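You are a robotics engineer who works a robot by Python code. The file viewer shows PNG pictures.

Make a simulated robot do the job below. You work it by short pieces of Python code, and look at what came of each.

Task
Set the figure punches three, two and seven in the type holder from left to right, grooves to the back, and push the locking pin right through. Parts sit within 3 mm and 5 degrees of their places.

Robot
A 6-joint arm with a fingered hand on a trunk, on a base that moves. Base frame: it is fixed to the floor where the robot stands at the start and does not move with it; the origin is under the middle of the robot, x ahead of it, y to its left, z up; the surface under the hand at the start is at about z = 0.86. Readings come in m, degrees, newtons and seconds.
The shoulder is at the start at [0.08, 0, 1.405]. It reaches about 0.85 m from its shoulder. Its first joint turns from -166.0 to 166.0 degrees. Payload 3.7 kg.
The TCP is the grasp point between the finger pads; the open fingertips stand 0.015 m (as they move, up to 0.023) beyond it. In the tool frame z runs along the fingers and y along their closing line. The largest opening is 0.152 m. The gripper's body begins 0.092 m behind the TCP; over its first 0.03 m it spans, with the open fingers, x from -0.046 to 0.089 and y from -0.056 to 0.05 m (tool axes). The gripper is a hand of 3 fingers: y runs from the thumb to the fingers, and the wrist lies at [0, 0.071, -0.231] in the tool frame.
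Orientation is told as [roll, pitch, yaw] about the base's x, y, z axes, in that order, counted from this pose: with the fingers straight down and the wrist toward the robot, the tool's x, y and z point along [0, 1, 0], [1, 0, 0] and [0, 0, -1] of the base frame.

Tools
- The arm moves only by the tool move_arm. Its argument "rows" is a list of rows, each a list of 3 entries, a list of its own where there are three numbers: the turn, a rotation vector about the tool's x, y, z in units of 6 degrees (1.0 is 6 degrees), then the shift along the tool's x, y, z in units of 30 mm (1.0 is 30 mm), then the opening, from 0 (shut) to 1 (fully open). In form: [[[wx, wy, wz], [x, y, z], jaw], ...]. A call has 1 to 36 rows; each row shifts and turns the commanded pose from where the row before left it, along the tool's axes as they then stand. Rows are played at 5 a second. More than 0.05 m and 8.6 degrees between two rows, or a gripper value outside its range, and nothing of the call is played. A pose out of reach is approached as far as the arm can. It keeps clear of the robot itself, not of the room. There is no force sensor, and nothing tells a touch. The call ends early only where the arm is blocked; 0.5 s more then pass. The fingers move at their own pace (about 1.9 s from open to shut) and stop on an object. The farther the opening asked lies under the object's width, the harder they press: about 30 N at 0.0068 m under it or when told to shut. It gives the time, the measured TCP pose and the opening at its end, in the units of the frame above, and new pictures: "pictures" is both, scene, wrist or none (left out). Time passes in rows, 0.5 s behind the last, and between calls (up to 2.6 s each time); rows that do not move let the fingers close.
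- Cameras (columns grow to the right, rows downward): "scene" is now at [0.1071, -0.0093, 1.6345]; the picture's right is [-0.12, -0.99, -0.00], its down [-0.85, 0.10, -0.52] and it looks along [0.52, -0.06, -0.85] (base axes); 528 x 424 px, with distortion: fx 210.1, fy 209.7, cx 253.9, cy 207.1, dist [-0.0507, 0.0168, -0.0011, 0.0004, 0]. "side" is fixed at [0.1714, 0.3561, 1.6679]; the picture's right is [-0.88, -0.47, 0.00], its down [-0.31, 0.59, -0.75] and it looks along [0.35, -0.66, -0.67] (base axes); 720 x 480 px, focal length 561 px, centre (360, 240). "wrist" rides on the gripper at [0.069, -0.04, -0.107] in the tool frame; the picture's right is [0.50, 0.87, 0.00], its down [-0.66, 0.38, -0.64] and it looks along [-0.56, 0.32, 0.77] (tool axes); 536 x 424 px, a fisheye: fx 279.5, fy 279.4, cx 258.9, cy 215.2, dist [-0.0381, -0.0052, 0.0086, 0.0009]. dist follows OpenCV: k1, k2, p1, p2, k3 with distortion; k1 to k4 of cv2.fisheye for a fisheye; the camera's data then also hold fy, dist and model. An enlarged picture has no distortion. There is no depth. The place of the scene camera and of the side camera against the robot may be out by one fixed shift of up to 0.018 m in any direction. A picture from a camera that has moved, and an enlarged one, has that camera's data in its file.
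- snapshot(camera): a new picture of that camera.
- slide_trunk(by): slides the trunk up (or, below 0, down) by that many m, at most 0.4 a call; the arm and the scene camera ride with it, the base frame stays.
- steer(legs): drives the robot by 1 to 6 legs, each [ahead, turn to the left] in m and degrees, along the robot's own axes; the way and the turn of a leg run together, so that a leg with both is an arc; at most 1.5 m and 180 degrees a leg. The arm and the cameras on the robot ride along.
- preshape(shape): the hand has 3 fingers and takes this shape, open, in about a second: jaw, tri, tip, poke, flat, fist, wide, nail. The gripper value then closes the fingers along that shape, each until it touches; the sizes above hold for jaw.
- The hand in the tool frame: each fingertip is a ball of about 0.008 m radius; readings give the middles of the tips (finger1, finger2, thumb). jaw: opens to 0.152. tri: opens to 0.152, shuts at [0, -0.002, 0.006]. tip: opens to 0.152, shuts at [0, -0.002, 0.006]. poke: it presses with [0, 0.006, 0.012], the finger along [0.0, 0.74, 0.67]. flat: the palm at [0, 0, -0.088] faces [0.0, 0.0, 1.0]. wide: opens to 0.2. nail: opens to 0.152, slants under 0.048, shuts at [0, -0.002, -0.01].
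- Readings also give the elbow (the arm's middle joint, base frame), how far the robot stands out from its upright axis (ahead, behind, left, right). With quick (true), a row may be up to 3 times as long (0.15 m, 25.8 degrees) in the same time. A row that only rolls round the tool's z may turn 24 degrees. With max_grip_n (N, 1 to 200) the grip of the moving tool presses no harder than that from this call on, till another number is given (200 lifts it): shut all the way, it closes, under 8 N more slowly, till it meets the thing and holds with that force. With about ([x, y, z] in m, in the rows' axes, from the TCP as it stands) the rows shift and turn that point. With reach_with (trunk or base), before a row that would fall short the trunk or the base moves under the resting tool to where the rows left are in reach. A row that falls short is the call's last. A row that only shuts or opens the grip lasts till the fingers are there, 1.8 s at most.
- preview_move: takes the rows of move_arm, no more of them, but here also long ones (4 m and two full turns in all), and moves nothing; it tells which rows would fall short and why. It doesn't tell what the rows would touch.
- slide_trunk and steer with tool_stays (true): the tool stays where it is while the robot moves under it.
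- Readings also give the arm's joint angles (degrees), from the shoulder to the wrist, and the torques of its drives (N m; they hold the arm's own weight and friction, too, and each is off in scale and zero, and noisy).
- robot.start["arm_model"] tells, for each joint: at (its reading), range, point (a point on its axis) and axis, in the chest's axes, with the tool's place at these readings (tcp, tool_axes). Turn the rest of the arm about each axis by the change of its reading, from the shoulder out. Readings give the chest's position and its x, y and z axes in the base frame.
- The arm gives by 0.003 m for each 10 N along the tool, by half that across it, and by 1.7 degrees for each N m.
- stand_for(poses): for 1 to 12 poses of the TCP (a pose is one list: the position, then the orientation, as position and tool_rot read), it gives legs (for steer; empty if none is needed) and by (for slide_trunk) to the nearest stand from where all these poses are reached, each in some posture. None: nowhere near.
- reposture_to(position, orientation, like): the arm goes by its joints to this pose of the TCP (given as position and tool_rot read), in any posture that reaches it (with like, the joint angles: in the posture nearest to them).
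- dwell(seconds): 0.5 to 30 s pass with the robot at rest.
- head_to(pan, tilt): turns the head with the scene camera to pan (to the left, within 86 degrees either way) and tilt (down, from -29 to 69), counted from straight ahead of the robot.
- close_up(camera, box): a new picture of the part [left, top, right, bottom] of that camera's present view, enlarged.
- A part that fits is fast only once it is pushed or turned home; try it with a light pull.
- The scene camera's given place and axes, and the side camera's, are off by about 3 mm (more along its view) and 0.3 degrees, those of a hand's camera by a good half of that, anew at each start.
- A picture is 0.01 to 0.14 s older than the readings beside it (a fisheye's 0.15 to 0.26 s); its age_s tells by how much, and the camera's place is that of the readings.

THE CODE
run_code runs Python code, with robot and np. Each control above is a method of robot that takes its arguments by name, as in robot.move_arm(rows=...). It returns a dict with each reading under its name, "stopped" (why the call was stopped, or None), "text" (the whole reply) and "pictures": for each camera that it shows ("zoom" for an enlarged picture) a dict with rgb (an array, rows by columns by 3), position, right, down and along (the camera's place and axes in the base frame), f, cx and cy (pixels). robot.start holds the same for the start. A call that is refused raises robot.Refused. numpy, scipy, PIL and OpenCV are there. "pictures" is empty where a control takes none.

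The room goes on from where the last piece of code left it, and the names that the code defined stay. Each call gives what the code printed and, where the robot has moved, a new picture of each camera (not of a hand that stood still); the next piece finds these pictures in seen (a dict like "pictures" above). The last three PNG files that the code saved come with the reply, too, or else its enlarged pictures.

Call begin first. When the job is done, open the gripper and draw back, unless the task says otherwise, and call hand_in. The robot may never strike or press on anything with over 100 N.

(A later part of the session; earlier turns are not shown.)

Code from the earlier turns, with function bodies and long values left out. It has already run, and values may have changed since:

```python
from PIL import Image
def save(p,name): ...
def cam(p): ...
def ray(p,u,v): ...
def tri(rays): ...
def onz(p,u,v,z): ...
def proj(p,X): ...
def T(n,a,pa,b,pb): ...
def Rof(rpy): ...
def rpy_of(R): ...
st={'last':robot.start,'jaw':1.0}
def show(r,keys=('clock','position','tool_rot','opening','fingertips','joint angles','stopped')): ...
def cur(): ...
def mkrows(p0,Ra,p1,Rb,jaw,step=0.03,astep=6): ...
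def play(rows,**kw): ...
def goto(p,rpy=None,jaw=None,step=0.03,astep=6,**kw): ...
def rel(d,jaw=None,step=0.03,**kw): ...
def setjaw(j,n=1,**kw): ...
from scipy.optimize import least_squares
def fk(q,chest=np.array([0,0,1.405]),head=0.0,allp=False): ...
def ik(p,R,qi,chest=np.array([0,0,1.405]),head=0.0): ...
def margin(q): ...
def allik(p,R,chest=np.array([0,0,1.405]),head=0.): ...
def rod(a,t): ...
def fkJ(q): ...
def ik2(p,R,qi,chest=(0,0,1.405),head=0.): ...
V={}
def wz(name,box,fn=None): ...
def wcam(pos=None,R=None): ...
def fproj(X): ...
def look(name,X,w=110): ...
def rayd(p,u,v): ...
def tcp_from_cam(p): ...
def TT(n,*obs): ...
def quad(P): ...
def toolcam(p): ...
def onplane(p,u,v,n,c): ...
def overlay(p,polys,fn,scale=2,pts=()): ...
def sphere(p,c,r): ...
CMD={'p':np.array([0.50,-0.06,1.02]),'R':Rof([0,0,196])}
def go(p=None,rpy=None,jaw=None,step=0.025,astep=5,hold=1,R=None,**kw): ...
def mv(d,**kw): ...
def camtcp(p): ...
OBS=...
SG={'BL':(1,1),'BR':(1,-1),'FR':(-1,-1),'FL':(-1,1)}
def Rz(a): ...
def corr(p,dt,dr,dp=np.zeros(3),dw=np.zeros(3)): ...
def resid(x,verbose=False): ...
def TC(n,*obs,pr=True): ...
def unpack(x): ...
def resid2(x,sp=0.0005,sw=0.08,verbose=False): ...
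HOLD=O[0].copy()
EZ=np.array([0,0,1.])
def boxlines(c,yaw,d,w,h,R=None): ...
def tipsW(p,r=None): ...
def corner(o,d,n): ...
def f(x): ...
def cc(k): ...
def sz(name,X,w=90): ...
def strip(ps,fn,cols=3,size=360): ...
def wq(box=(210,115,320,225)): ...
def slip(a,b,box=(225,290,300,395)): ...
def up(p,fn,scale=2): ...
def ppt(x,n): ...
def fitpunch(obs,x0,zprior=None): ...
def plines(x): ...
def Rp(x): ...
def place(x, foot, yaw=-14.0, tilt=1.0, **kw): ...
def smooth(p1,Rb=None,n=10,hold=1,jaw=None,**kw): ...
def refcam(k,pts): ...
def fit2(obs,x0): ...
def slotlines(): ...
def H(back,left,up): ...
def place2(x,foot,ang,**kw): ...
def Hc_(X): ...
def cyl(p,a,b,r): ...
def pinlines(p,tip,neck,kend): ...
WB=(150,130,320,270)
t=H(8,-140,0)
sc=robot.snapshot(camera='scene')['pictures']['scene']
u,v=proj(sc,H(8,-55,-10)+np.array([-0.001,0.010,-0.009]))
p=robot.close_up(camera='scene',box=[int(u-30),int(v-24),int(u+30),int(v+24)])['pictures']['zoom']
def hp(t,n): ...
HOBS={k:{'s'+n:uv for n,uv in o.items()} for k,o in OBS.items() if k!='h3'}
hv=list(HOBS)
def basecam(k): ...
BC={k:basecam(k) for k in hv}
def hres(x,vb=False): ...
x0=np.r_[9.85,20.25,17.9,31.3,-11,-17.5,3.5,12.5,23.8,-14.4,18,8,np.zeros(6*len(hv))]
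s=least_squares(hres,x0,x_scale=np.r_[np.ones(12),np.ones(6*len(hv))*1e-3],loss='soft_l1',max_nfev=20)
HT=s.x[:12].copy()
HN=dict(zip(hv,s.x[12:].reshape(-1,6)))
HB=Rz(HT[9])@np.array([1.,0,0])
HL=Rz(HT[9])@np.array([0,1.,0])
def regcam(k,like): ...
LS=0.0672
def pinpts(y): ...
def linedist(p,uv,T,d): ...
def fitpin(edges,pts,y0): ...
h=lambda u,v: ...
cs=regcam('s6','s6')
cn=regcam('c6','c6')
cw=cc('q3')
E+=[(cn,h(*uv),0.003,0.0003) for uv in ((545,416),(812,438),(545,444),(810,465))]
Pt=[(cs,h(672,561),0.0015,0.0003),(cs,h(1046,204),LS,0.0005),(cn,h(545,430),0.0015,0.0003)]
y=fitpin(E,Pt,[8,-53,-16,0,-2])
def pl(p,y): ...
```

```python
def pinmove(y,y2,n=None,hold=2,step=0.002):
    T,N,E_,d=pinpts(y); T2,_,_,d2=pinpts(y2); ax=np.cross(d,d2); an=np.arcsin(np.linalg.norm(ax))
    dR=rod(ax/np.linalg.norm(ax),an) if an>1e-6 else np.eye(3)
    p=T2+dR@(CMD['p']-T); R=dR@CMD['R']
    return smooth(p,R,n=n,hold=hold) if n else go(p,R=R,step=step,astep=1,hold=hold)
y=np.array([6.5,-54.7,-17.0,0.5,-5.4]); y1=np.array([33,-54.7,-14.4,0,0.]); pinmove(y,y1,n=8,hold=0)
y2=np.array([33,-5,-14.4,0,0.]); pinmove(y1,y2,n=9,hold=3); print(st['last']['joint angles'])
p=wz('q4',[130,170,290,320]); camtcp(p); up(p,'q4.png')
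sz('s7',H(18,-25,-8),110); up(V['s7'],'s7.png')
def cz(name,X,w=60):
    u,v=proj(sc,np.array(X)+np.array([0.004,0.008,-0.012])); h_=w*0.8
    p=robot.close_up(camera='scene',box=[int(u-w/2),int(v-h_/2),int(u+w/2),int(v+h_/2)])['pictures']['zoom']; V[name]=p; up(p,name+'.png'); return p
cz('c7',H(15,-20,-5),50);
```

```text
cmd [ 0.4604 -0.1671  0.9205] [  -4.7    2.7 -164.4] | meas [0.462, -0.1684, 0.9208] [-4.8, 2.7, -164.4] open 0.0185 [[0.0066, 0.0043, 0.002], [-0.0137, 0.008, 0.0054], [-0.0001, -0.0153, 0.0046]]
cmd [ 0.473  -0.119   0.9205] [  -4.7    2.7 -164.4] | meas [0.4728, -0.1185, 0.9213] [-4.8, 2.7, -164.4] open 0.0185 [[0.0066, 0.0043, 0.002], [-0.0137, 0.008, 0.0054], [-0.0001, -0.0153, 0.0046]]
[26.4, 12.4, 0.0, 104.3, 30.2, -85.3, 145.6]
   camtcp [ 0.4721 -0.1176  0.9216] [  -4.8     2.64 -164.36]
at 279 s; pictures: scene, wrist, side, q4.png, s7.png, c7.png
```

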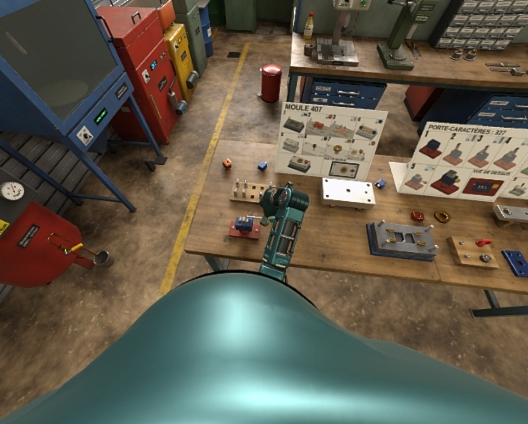

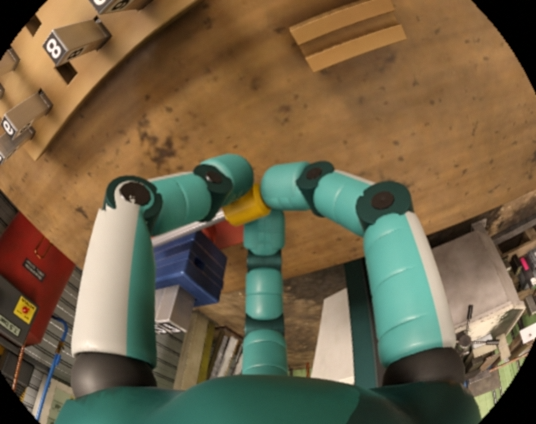

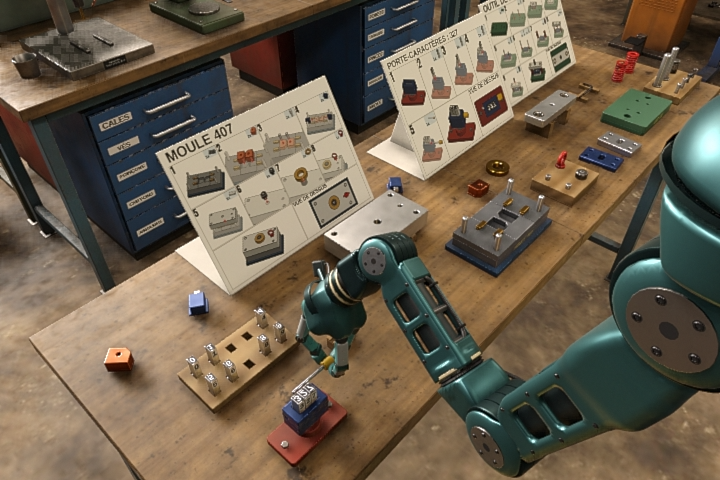

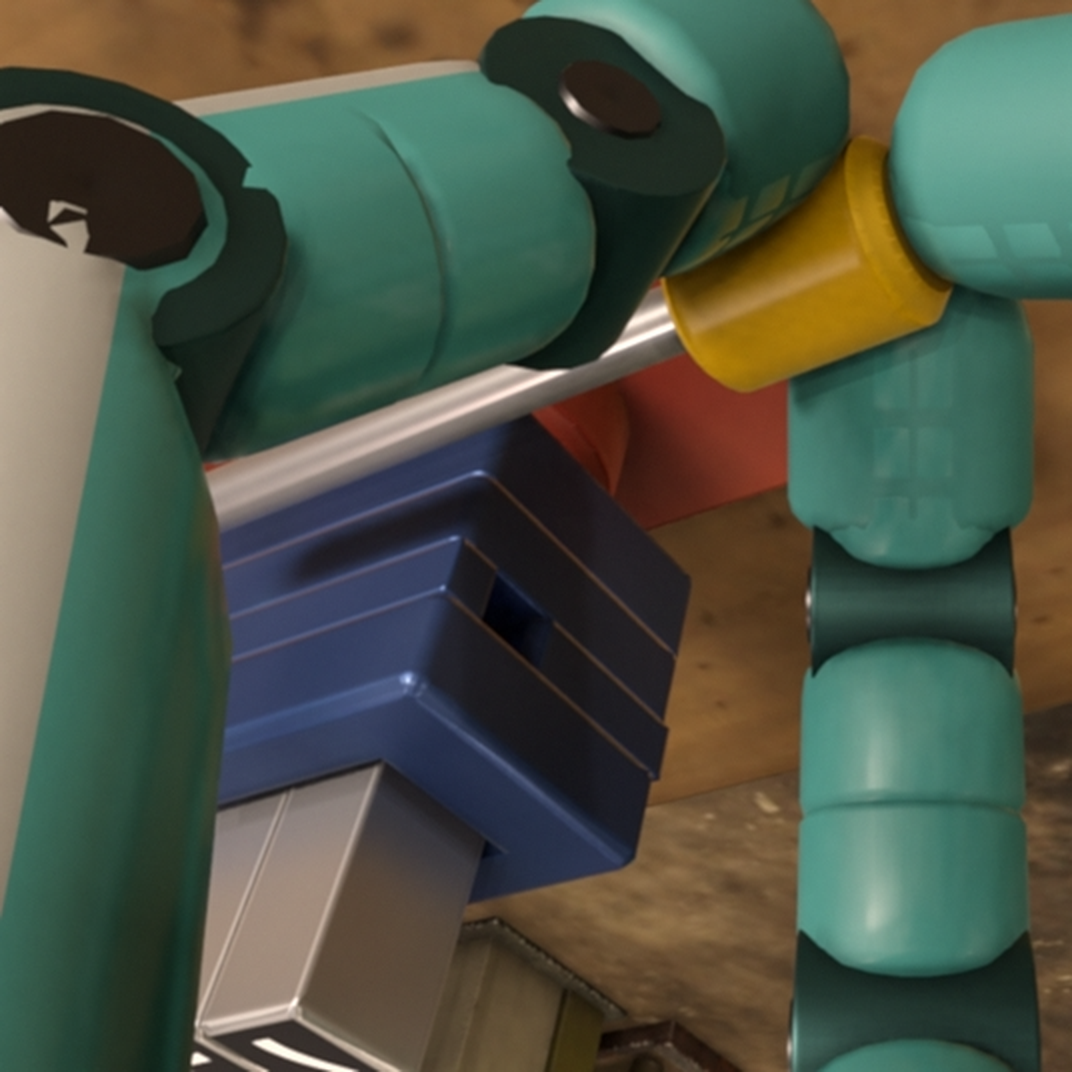

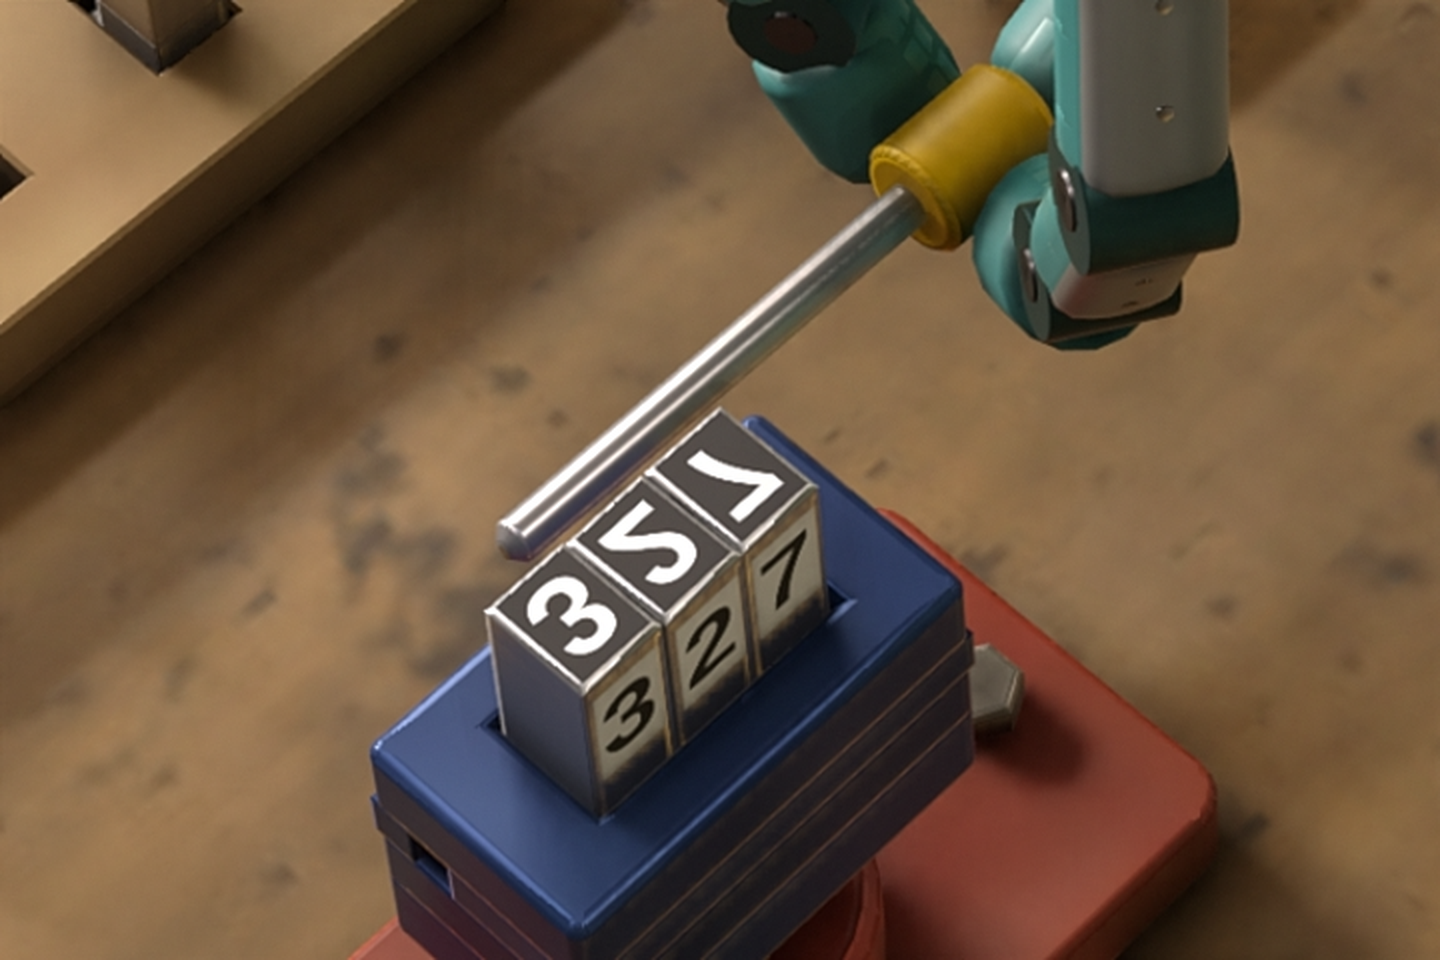

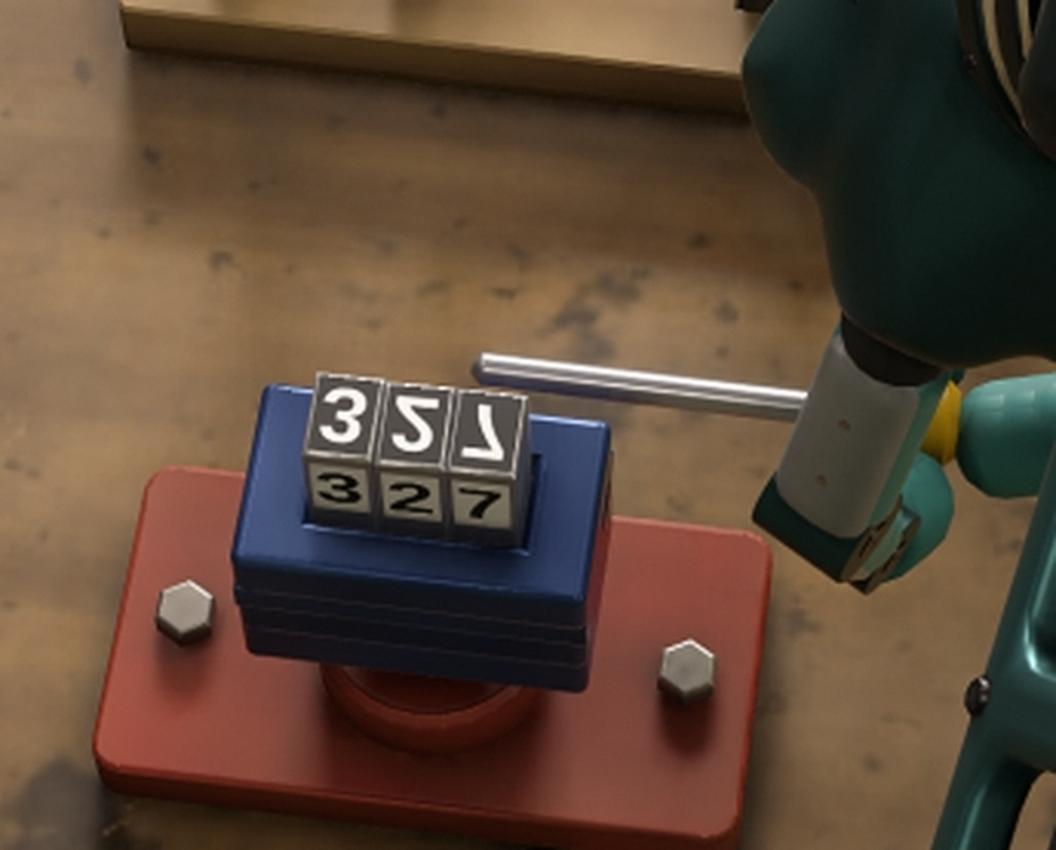

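```python
def reg(k,pts,q=None,sp=0.003,sw=0.15):
    q=basecam(k) if q is None else q
    def f(n):
        c=corr(q,np.zeros(3),np.zeros(3),n[:3],n[3:]); return np.concatenate([(proj(c,hp(HT,m))-np.array(uv)/2)/1.0 for m,uv in pts.items()]+[n[:3]/sp,n[3:]/np.radians(sw)])
    s=least_squares(f,np.zeros(6),x_scale=1e-3); print(k,np.round(s.x[:3]*1e3,1),np.round(np.degrees(s.x[3:]),2),np.round(s.fun[:-6],1)); return corr(q,np.zeros(3),np.zeros(3),s.x[:3],s.x[3:])
cw=reg('q4',dict(TBR=(443,588),UBR=(459,536),TFR=(657,780),UFR=(668,729),rUB=(498,569),rTB=(482,619),rUF=(555,621),rTF=(540,669),sFR=(505,852),pBR=(296,1013)))
cs=reg('s7',dict(pBL=(484,610),pBR=(721,407),pFR=(820,489),pFL=(586,694),TBL=(371,797),UBL=(377,828),TFR=(971,632),UFR=(975,663)),regcam('s7','s6'),0.001,0.05)
cn=reg('c7',dict(pBL=(317,372),pBR=(531,396),pFR=(518,474),pFL=(305,453),sFL=(302,522),sFR=(530,552),sBR=(543,455)),regcam('c7','c6'),0.001,0.05)
E=[(cw,h(*uv),0.003,0.0003) for uv in ((222,531),(530,414),(686,352),(204,474),(500,366))]+[(cw,h(*uv),0.008,0.0005) for uv in ((752,391),(936,323))]
E+=[(cs,h(*uv),0.003,0.00025) for uv in ((503,520),(893,186),(534,555),(921,222))]
E+=[(cn,h(*uv),0.003,0.0003) for uv in ((483,352),(806,392),(481,386),(803,421))]
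LS=0.069
Pt=[(cs,h(517,539),0.0015,0.0003),(cs,h(906,202),LS,0.001),(cn,h(482,369),0.0015,0.0003)]
y=fitpin(E,Pt,y2)
ya=fitpin(E[7:],Pt,y); yb=fitpin(E[:11],Pt[:2],y)
overlay(cw,pl(cw,y),'a.png');overlay(cs,pl(cs,y),'b.png')
```

```text
q4 [-0.8 -0.5 -4.4] [-0.05  0.19  0.05] [-0.2 -0.3  0.9 -0.7  1.6  0.1  1.3 -0.4  0.   0.  -0.3  1.4 -1.1 -0.8
 -0.9  1.6  0.2  2.5 -1.  -3. ]
s7 [-0.1  0.  -0. ] [ 0.01 -0.02 -0.01] [ 1.7  0.   0.6 -0.3  0.2 -0.4 -0.1  0.9 -0.5 -0.2 -1.1 -0.5  0.1  0.4
 -1.   0.1]
c7 [-0.2  0.2  0.4] [ 0.01 -0.01 -0.  ] [ 1.  -1.2  0.5 -0.4 -0.2  3.  -1.3  0.4 -1.4  0.3 -0.2 -0.5  1.6 -1.7]
pin tip back 33.5 left -3.6 up -15.6 yaw -0.3 pitch 0.5 res [-1.3 -0.5 -0.9  0.4 -3.2 -0.6 -0.5  0.1 -0.4 -1.6 -0.7 -0.6 -1.4  1.2
 -1.  -0.4  1.3  0.4  0.1  1.2 -1. ]
pin tip back 32.7 left -3.4 up -14.3 yaw -1.0 pitch 1.9 res [ 0.1 -0.4 -1.6 -0.7 -0.6 -1.4  1.1 -1.   0.5  0.6  0.2  0.3  0.1 -1.1]
pin tip back 33.7 left -3.9 up -15.5 yaw -0.1 pitch 0.6 res [-1.  -0.4 -0.9  0.1 -3.3 -0.6 -0.6 -0.8 -0.5 -0.7 -0.6 -0.1  0.1  0.6
 -0.1]
at 279 s; pictures: a.png, b.png
```

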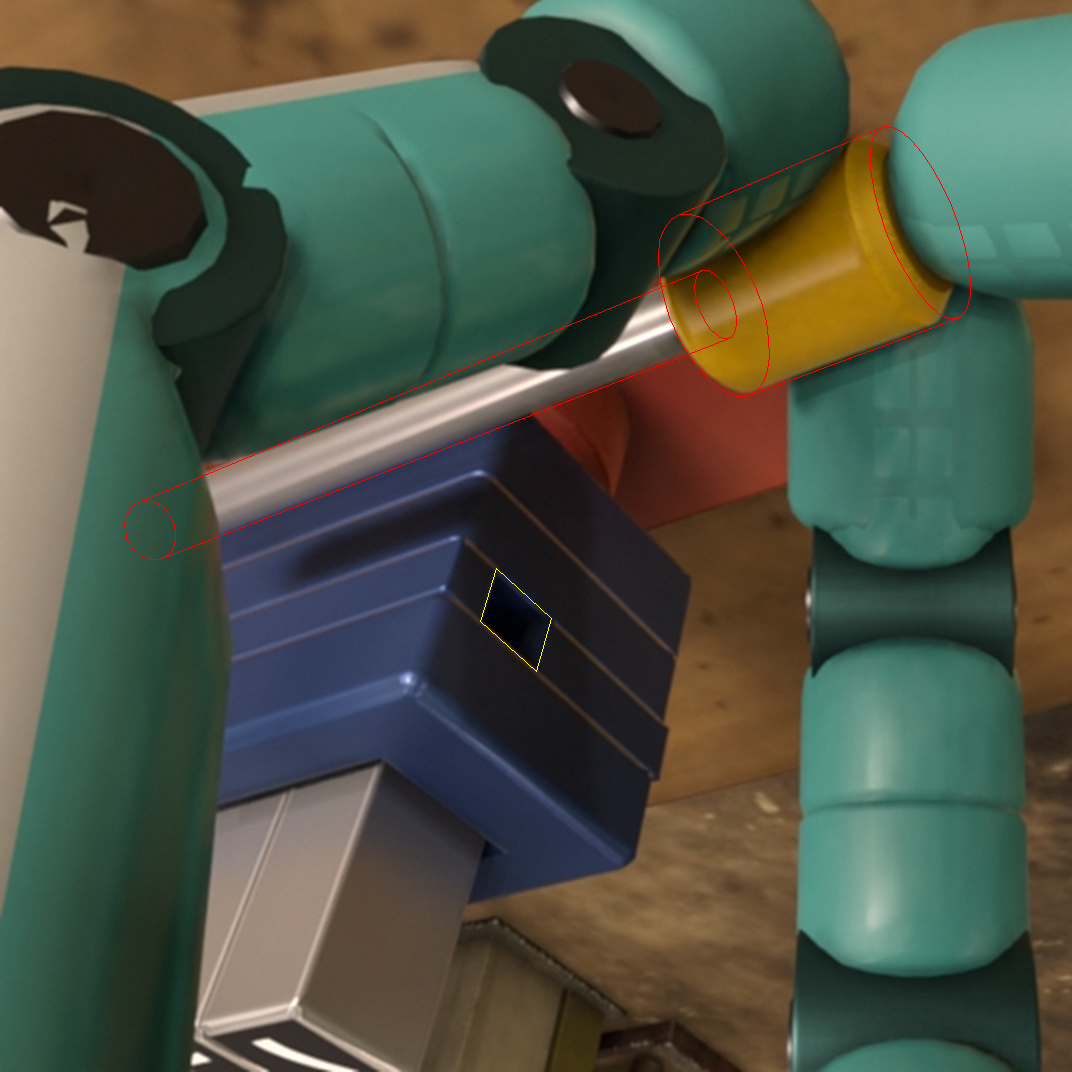

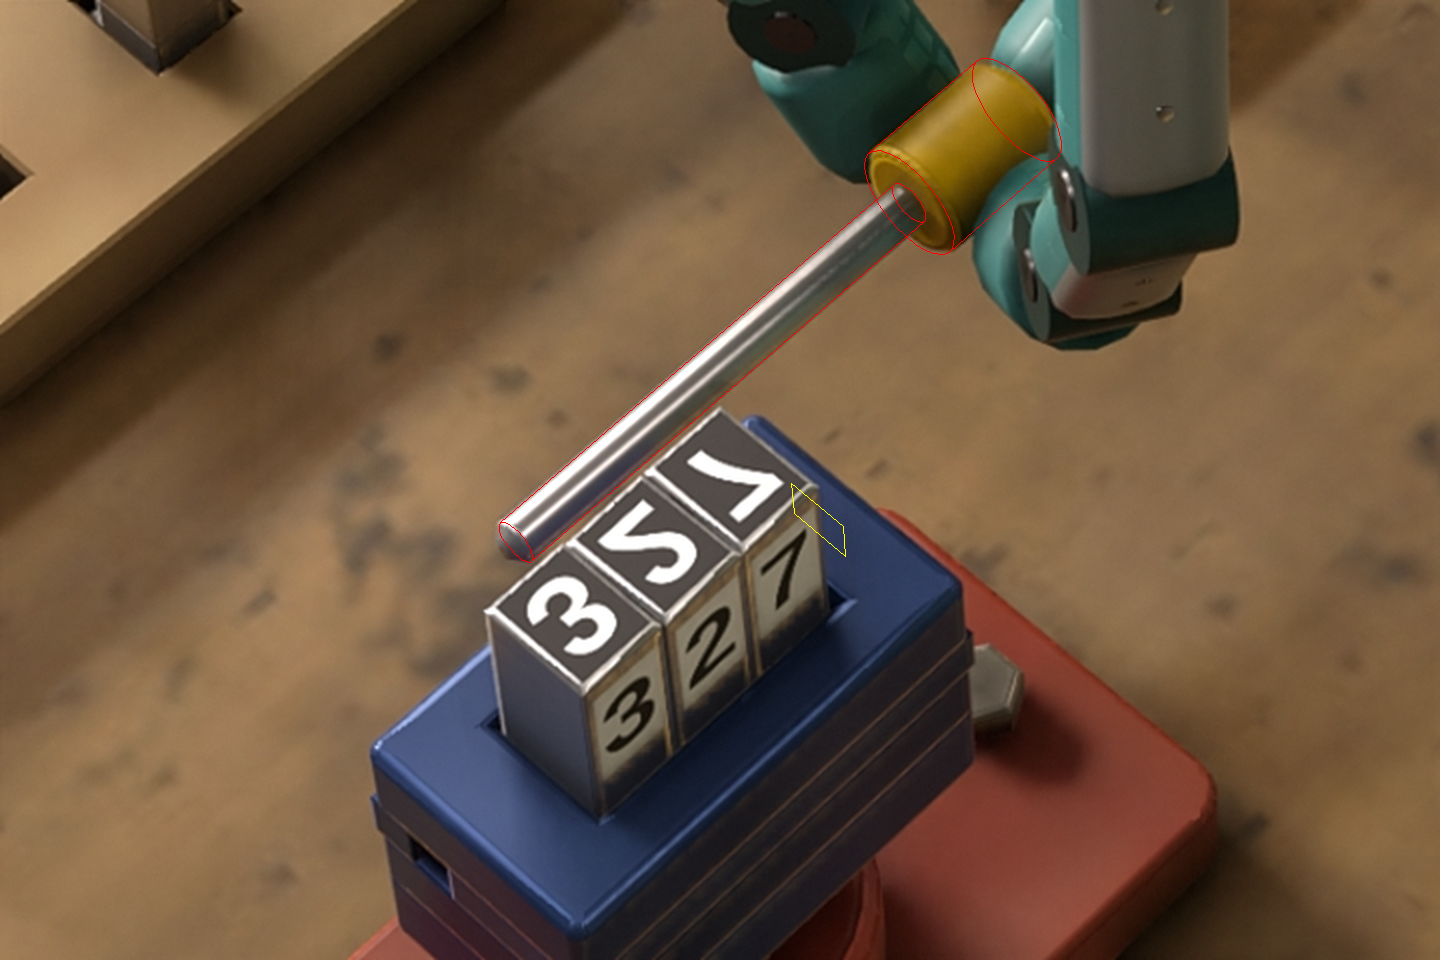

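```python
y=np.array([33.3,-3.6,-15.1,-0.3,0.6]); ya=np.array([33.3,-44,-14.4,0,0]); yb=np.array([8.0,-44,-14.4,0,0])
pinmove(y,ya,n=7,hold=0); pinmove(ya,yb,n=6,hold=3)
p=wz('q5',[130,170,290,320]); camtcp(p); print(slip(V['q4'],p,(345,130,460,195)))
def samebox(name,cam_,X,w):
    if cam_=='side': sz(name,X,w); up(V[name],name+'.png')
    else: cz(name,X,w)
sz('s8',H(8,-50,-8),110); cz('c8',H(8,-40,-8),50)
cs=regcam('s8','s6'); cn=regcam('c8','c6')
Image.fromarray(np.hstack([V['q4']['rgb'],V['q5']['rgb']]).astype('uint8')).save('a.png')
overlay(cs,pl(cs,yb),'b.png');overlay(cn,pl(cn,yb),'c.png')
```

```text
cmd [ 0.4623 -0.158   0.9222] [  -4.2    2.4 -164.7] | meas [0.4622, -0.1582, 0.9218] [-4.4, 2.6, -164.2] open 0.0192 [[0.006, 0.0042, 0.0015], [-0.0137, 0.008, 0.0054], [-0.0001, -0.0153, 0.0046]]
cmd [ 0.4378 -0.1516  0.9222] [  -4.2    2.4 -164.7] | meas [0.4377, -0.1506, 0.9218] [-4.2, 2.5, -164.8] open 0.0197 [[0.007, 0.0043, 0.0013], [-0.0137, 0.008, 0.0054], [-0.0001, -0.0153, 0.0046]]
   camtcp [ 0.4372 -0.1526  0.9221] [  -4.32    2.42 -164.75]
(0, 2, 0.99)
at 283 s; pictures: scene, wrist, side, a.png, b.png, c.png
```

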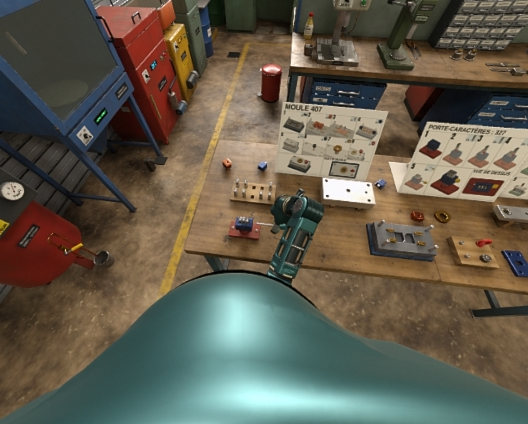

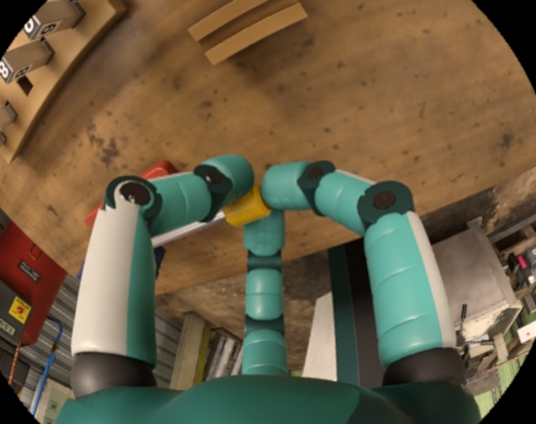

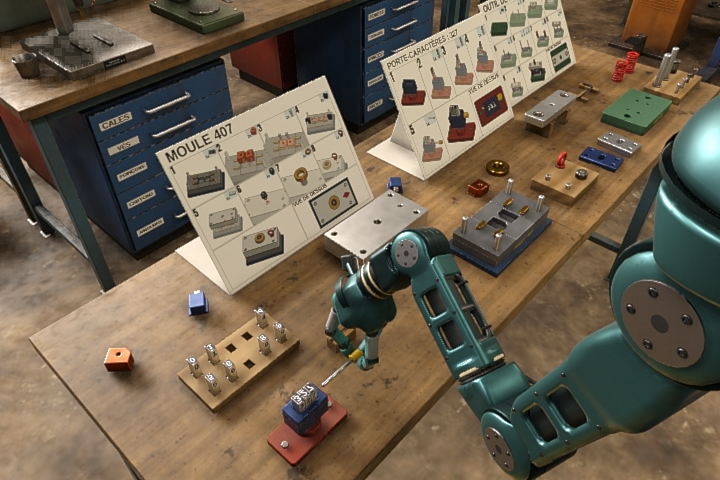

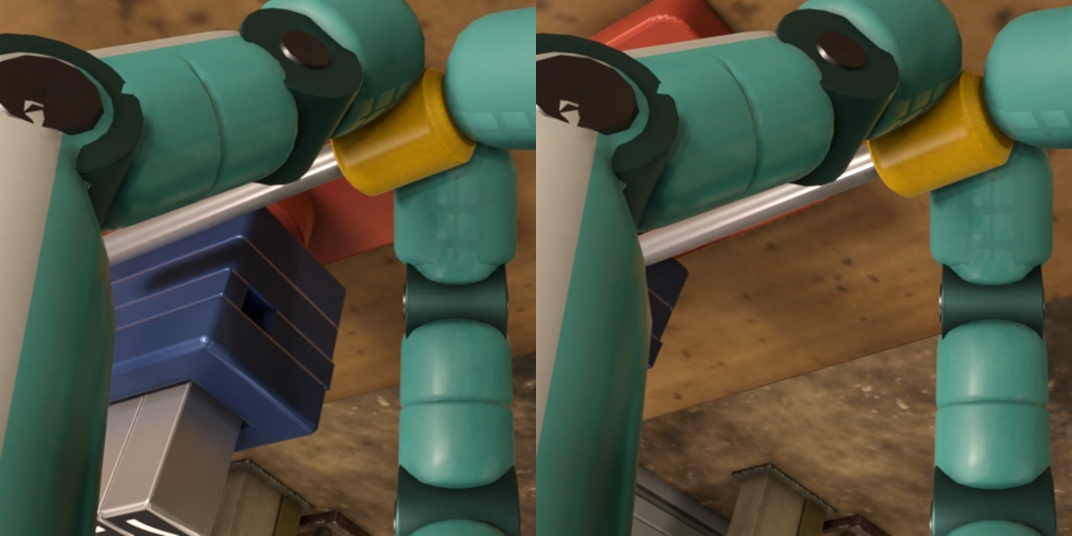

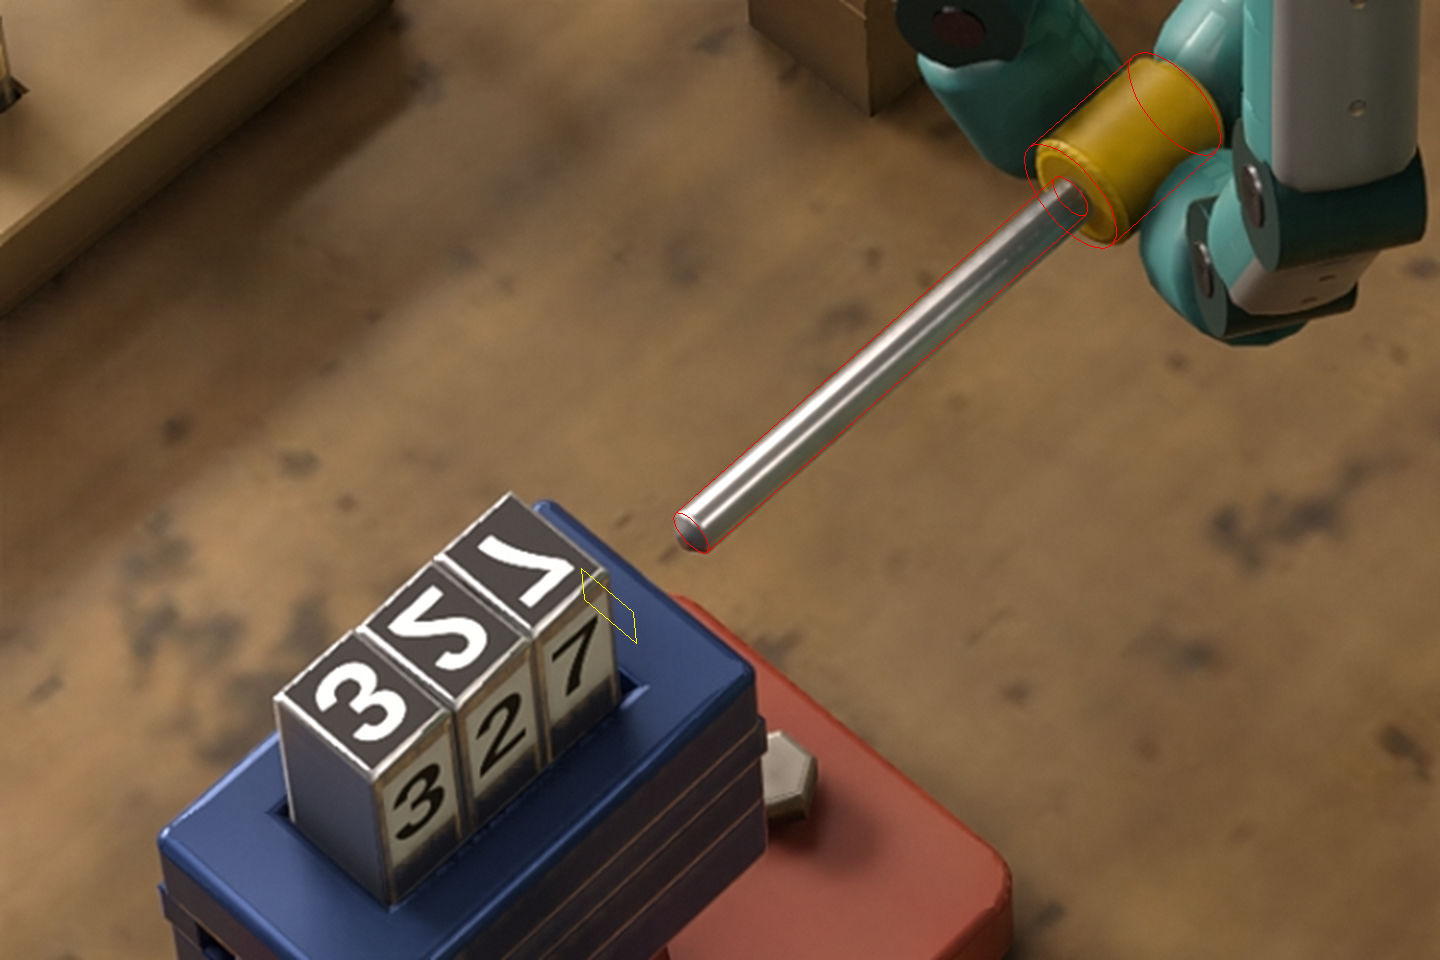

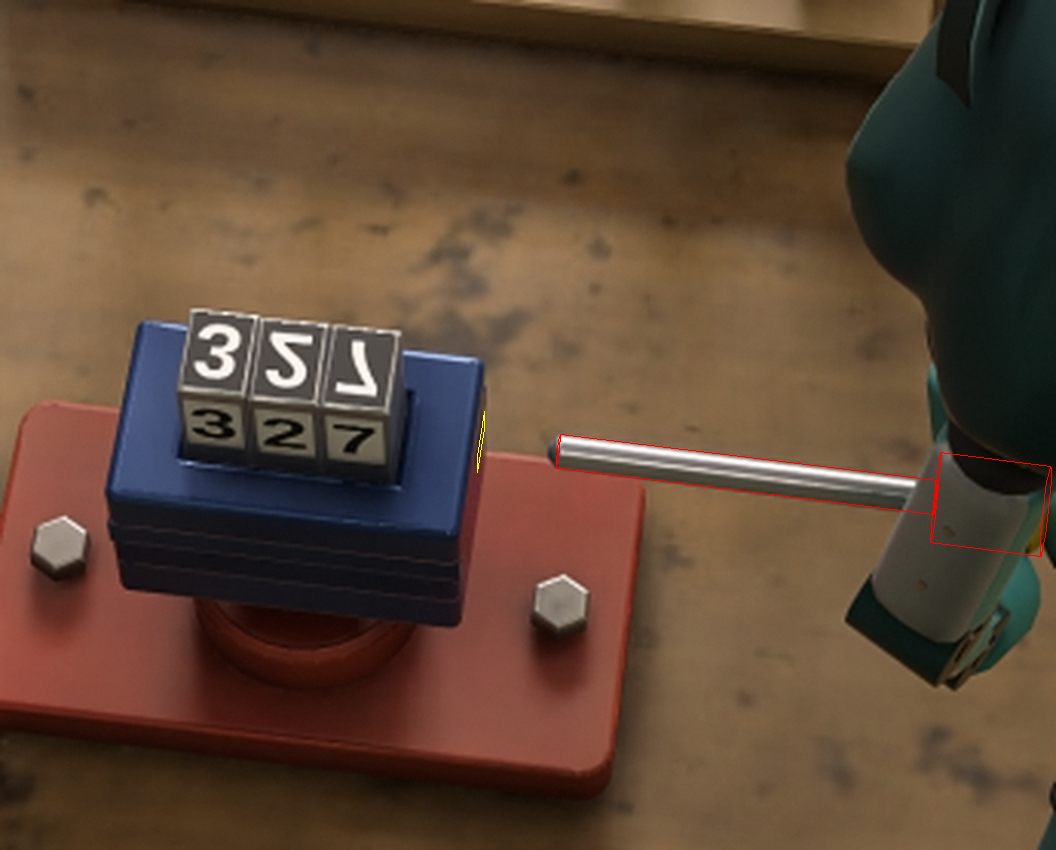

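```python
def pincheck(tag,yp):
    p=wq((130,170,290,320)); a,_=camtcp(p); print('  knob',slip(V['q5'],p,(345,130,460,195)),'shaft',slip(V['q5'],p,(125,200,260,250)),st['last']['fingertips'],st['last']['joint torques'])
    sz('s9',H(8,-35,-8),110); cz('c9',H(8,-30,-8),50)
    a=regcam('s9','s6'); b=regcam('c9','c6'); overlay(a,pl(a,yp),'b.png'); overlay(b,pl(b,yp),'c.png'); save(p,'a.png'); return p
r=mv(0.010*HL,step=0.002,hold=1)
r=mv(0.0045*HL,step=0.001,hold=2)
p=pincheck('a',[8,-29.5,-14.4,0,0])
```

```text
cmd [ 0.4404 -0.1419  0.9222] [  -4.2    2.4 -164.7] | meas [0.4394, -0.1419, 0.9218] [-4.2, 2.5, -164.8] open 0.0192
cmd [ 0.4415 -0.1375  0.9222] [  -4.2    2.4 -164.7] | meas [0.4407, -0.1373, 0.9225] [-4.2, 2.5, -164.8] open 0.0192
   camtcp [ 0.4401 -0.1382  0.9231] [  -4.28    2.37 -164.73]
  knob (0, 0, 0.99) shaft (20, -7, 0.99) [[0.0059, 0.0045, 0.0016], [-0.0137, 0.008, 0.0054], [-0.0001, -0.0153, 0.0046]] [-0.02, 12.53, -0.2, 4.25, 0.68, 0.62, -0.15]
at 287 s; pictures: scene, wrist, side, b.png, c.png, a.png
```

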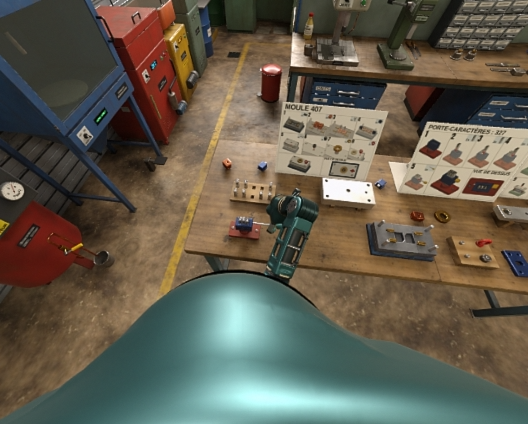

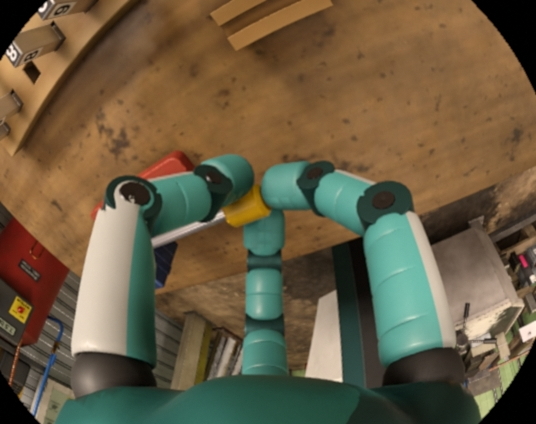

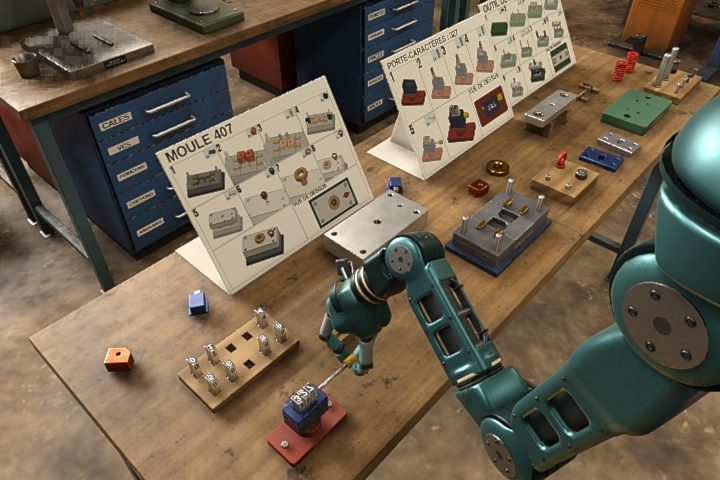

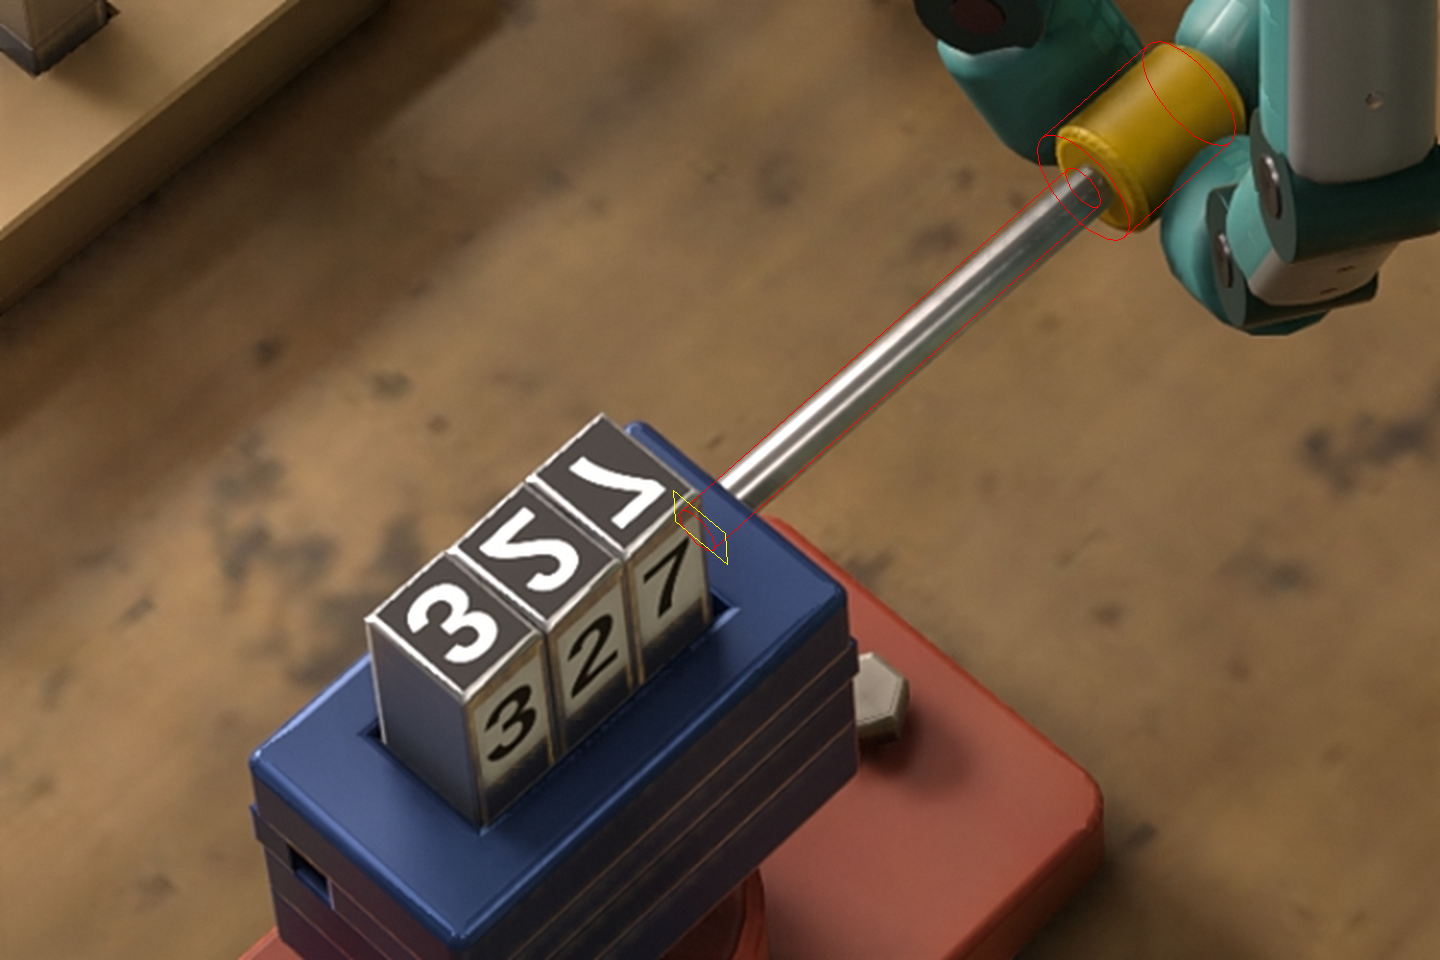

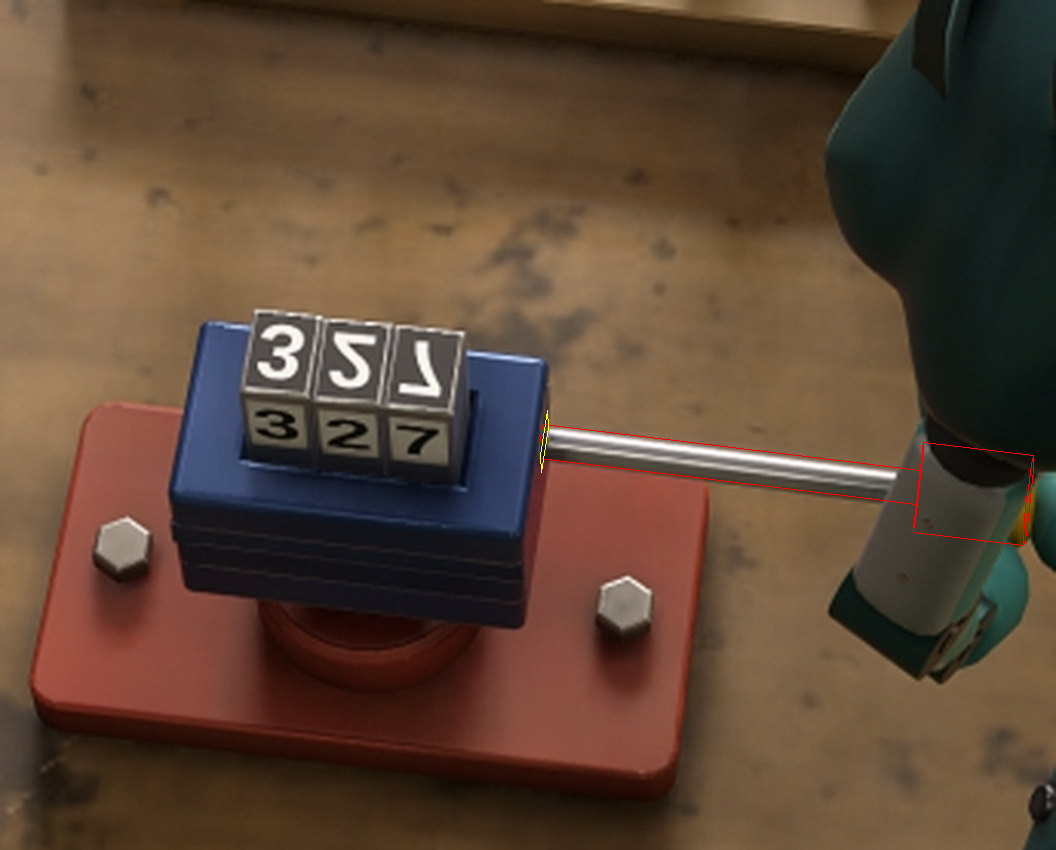

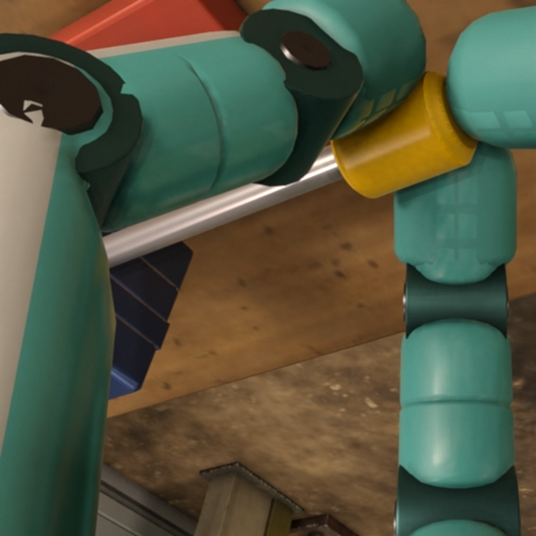

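```python
def knobpos(p):
    a=np.asarray(p['rgb']).astype(int); m=(a[...,0]>120)&(a[...,2]<0.33*a[...,0])&(a[...,1]>0.62*a[...,0]); ys,xs=np.nonzero(m); return np.percentile(xs,0.5),np.percentile(ys,99.5),len(xs)
k0=knobpos(V['s9']); print(k0)
r=mv(0.005*HL,step=0.001,hold=2)
p=pincheck('a',[8,-24.5,-14.4,0,0]); print(knobpos(V['s9']))
```

```text
(np.float64(529.0), np.float64(95.0), 2536)
cmd [ 0.4428 -0.1327  0.9222] [  -4.2    2.4 -164.7] | meas [0.4419, -0.1334, 0.922] [-4.2, 2.5, -164.8] open 0.0192
   camtcp [ 0.4428 -0.1331  0.9222] [  -4.44    2.49 -164.87]
  knob (0, 0, 0.99) shaft (23, -8, 0.99) [[0.0059, 0.0045, 0.0016], [-0.0137, 0.008, 0.0054], [-0.0001, -0.0153, 0.0046]] [-0.07, 12.09, -0.09, 4.06, 0.66, 0.66, -0.11]
(np.float64(514.0), np.float64(108.0), 2563)
at 289 s; pictures: scene, wrist, side, b.png, c.png, a.png
```

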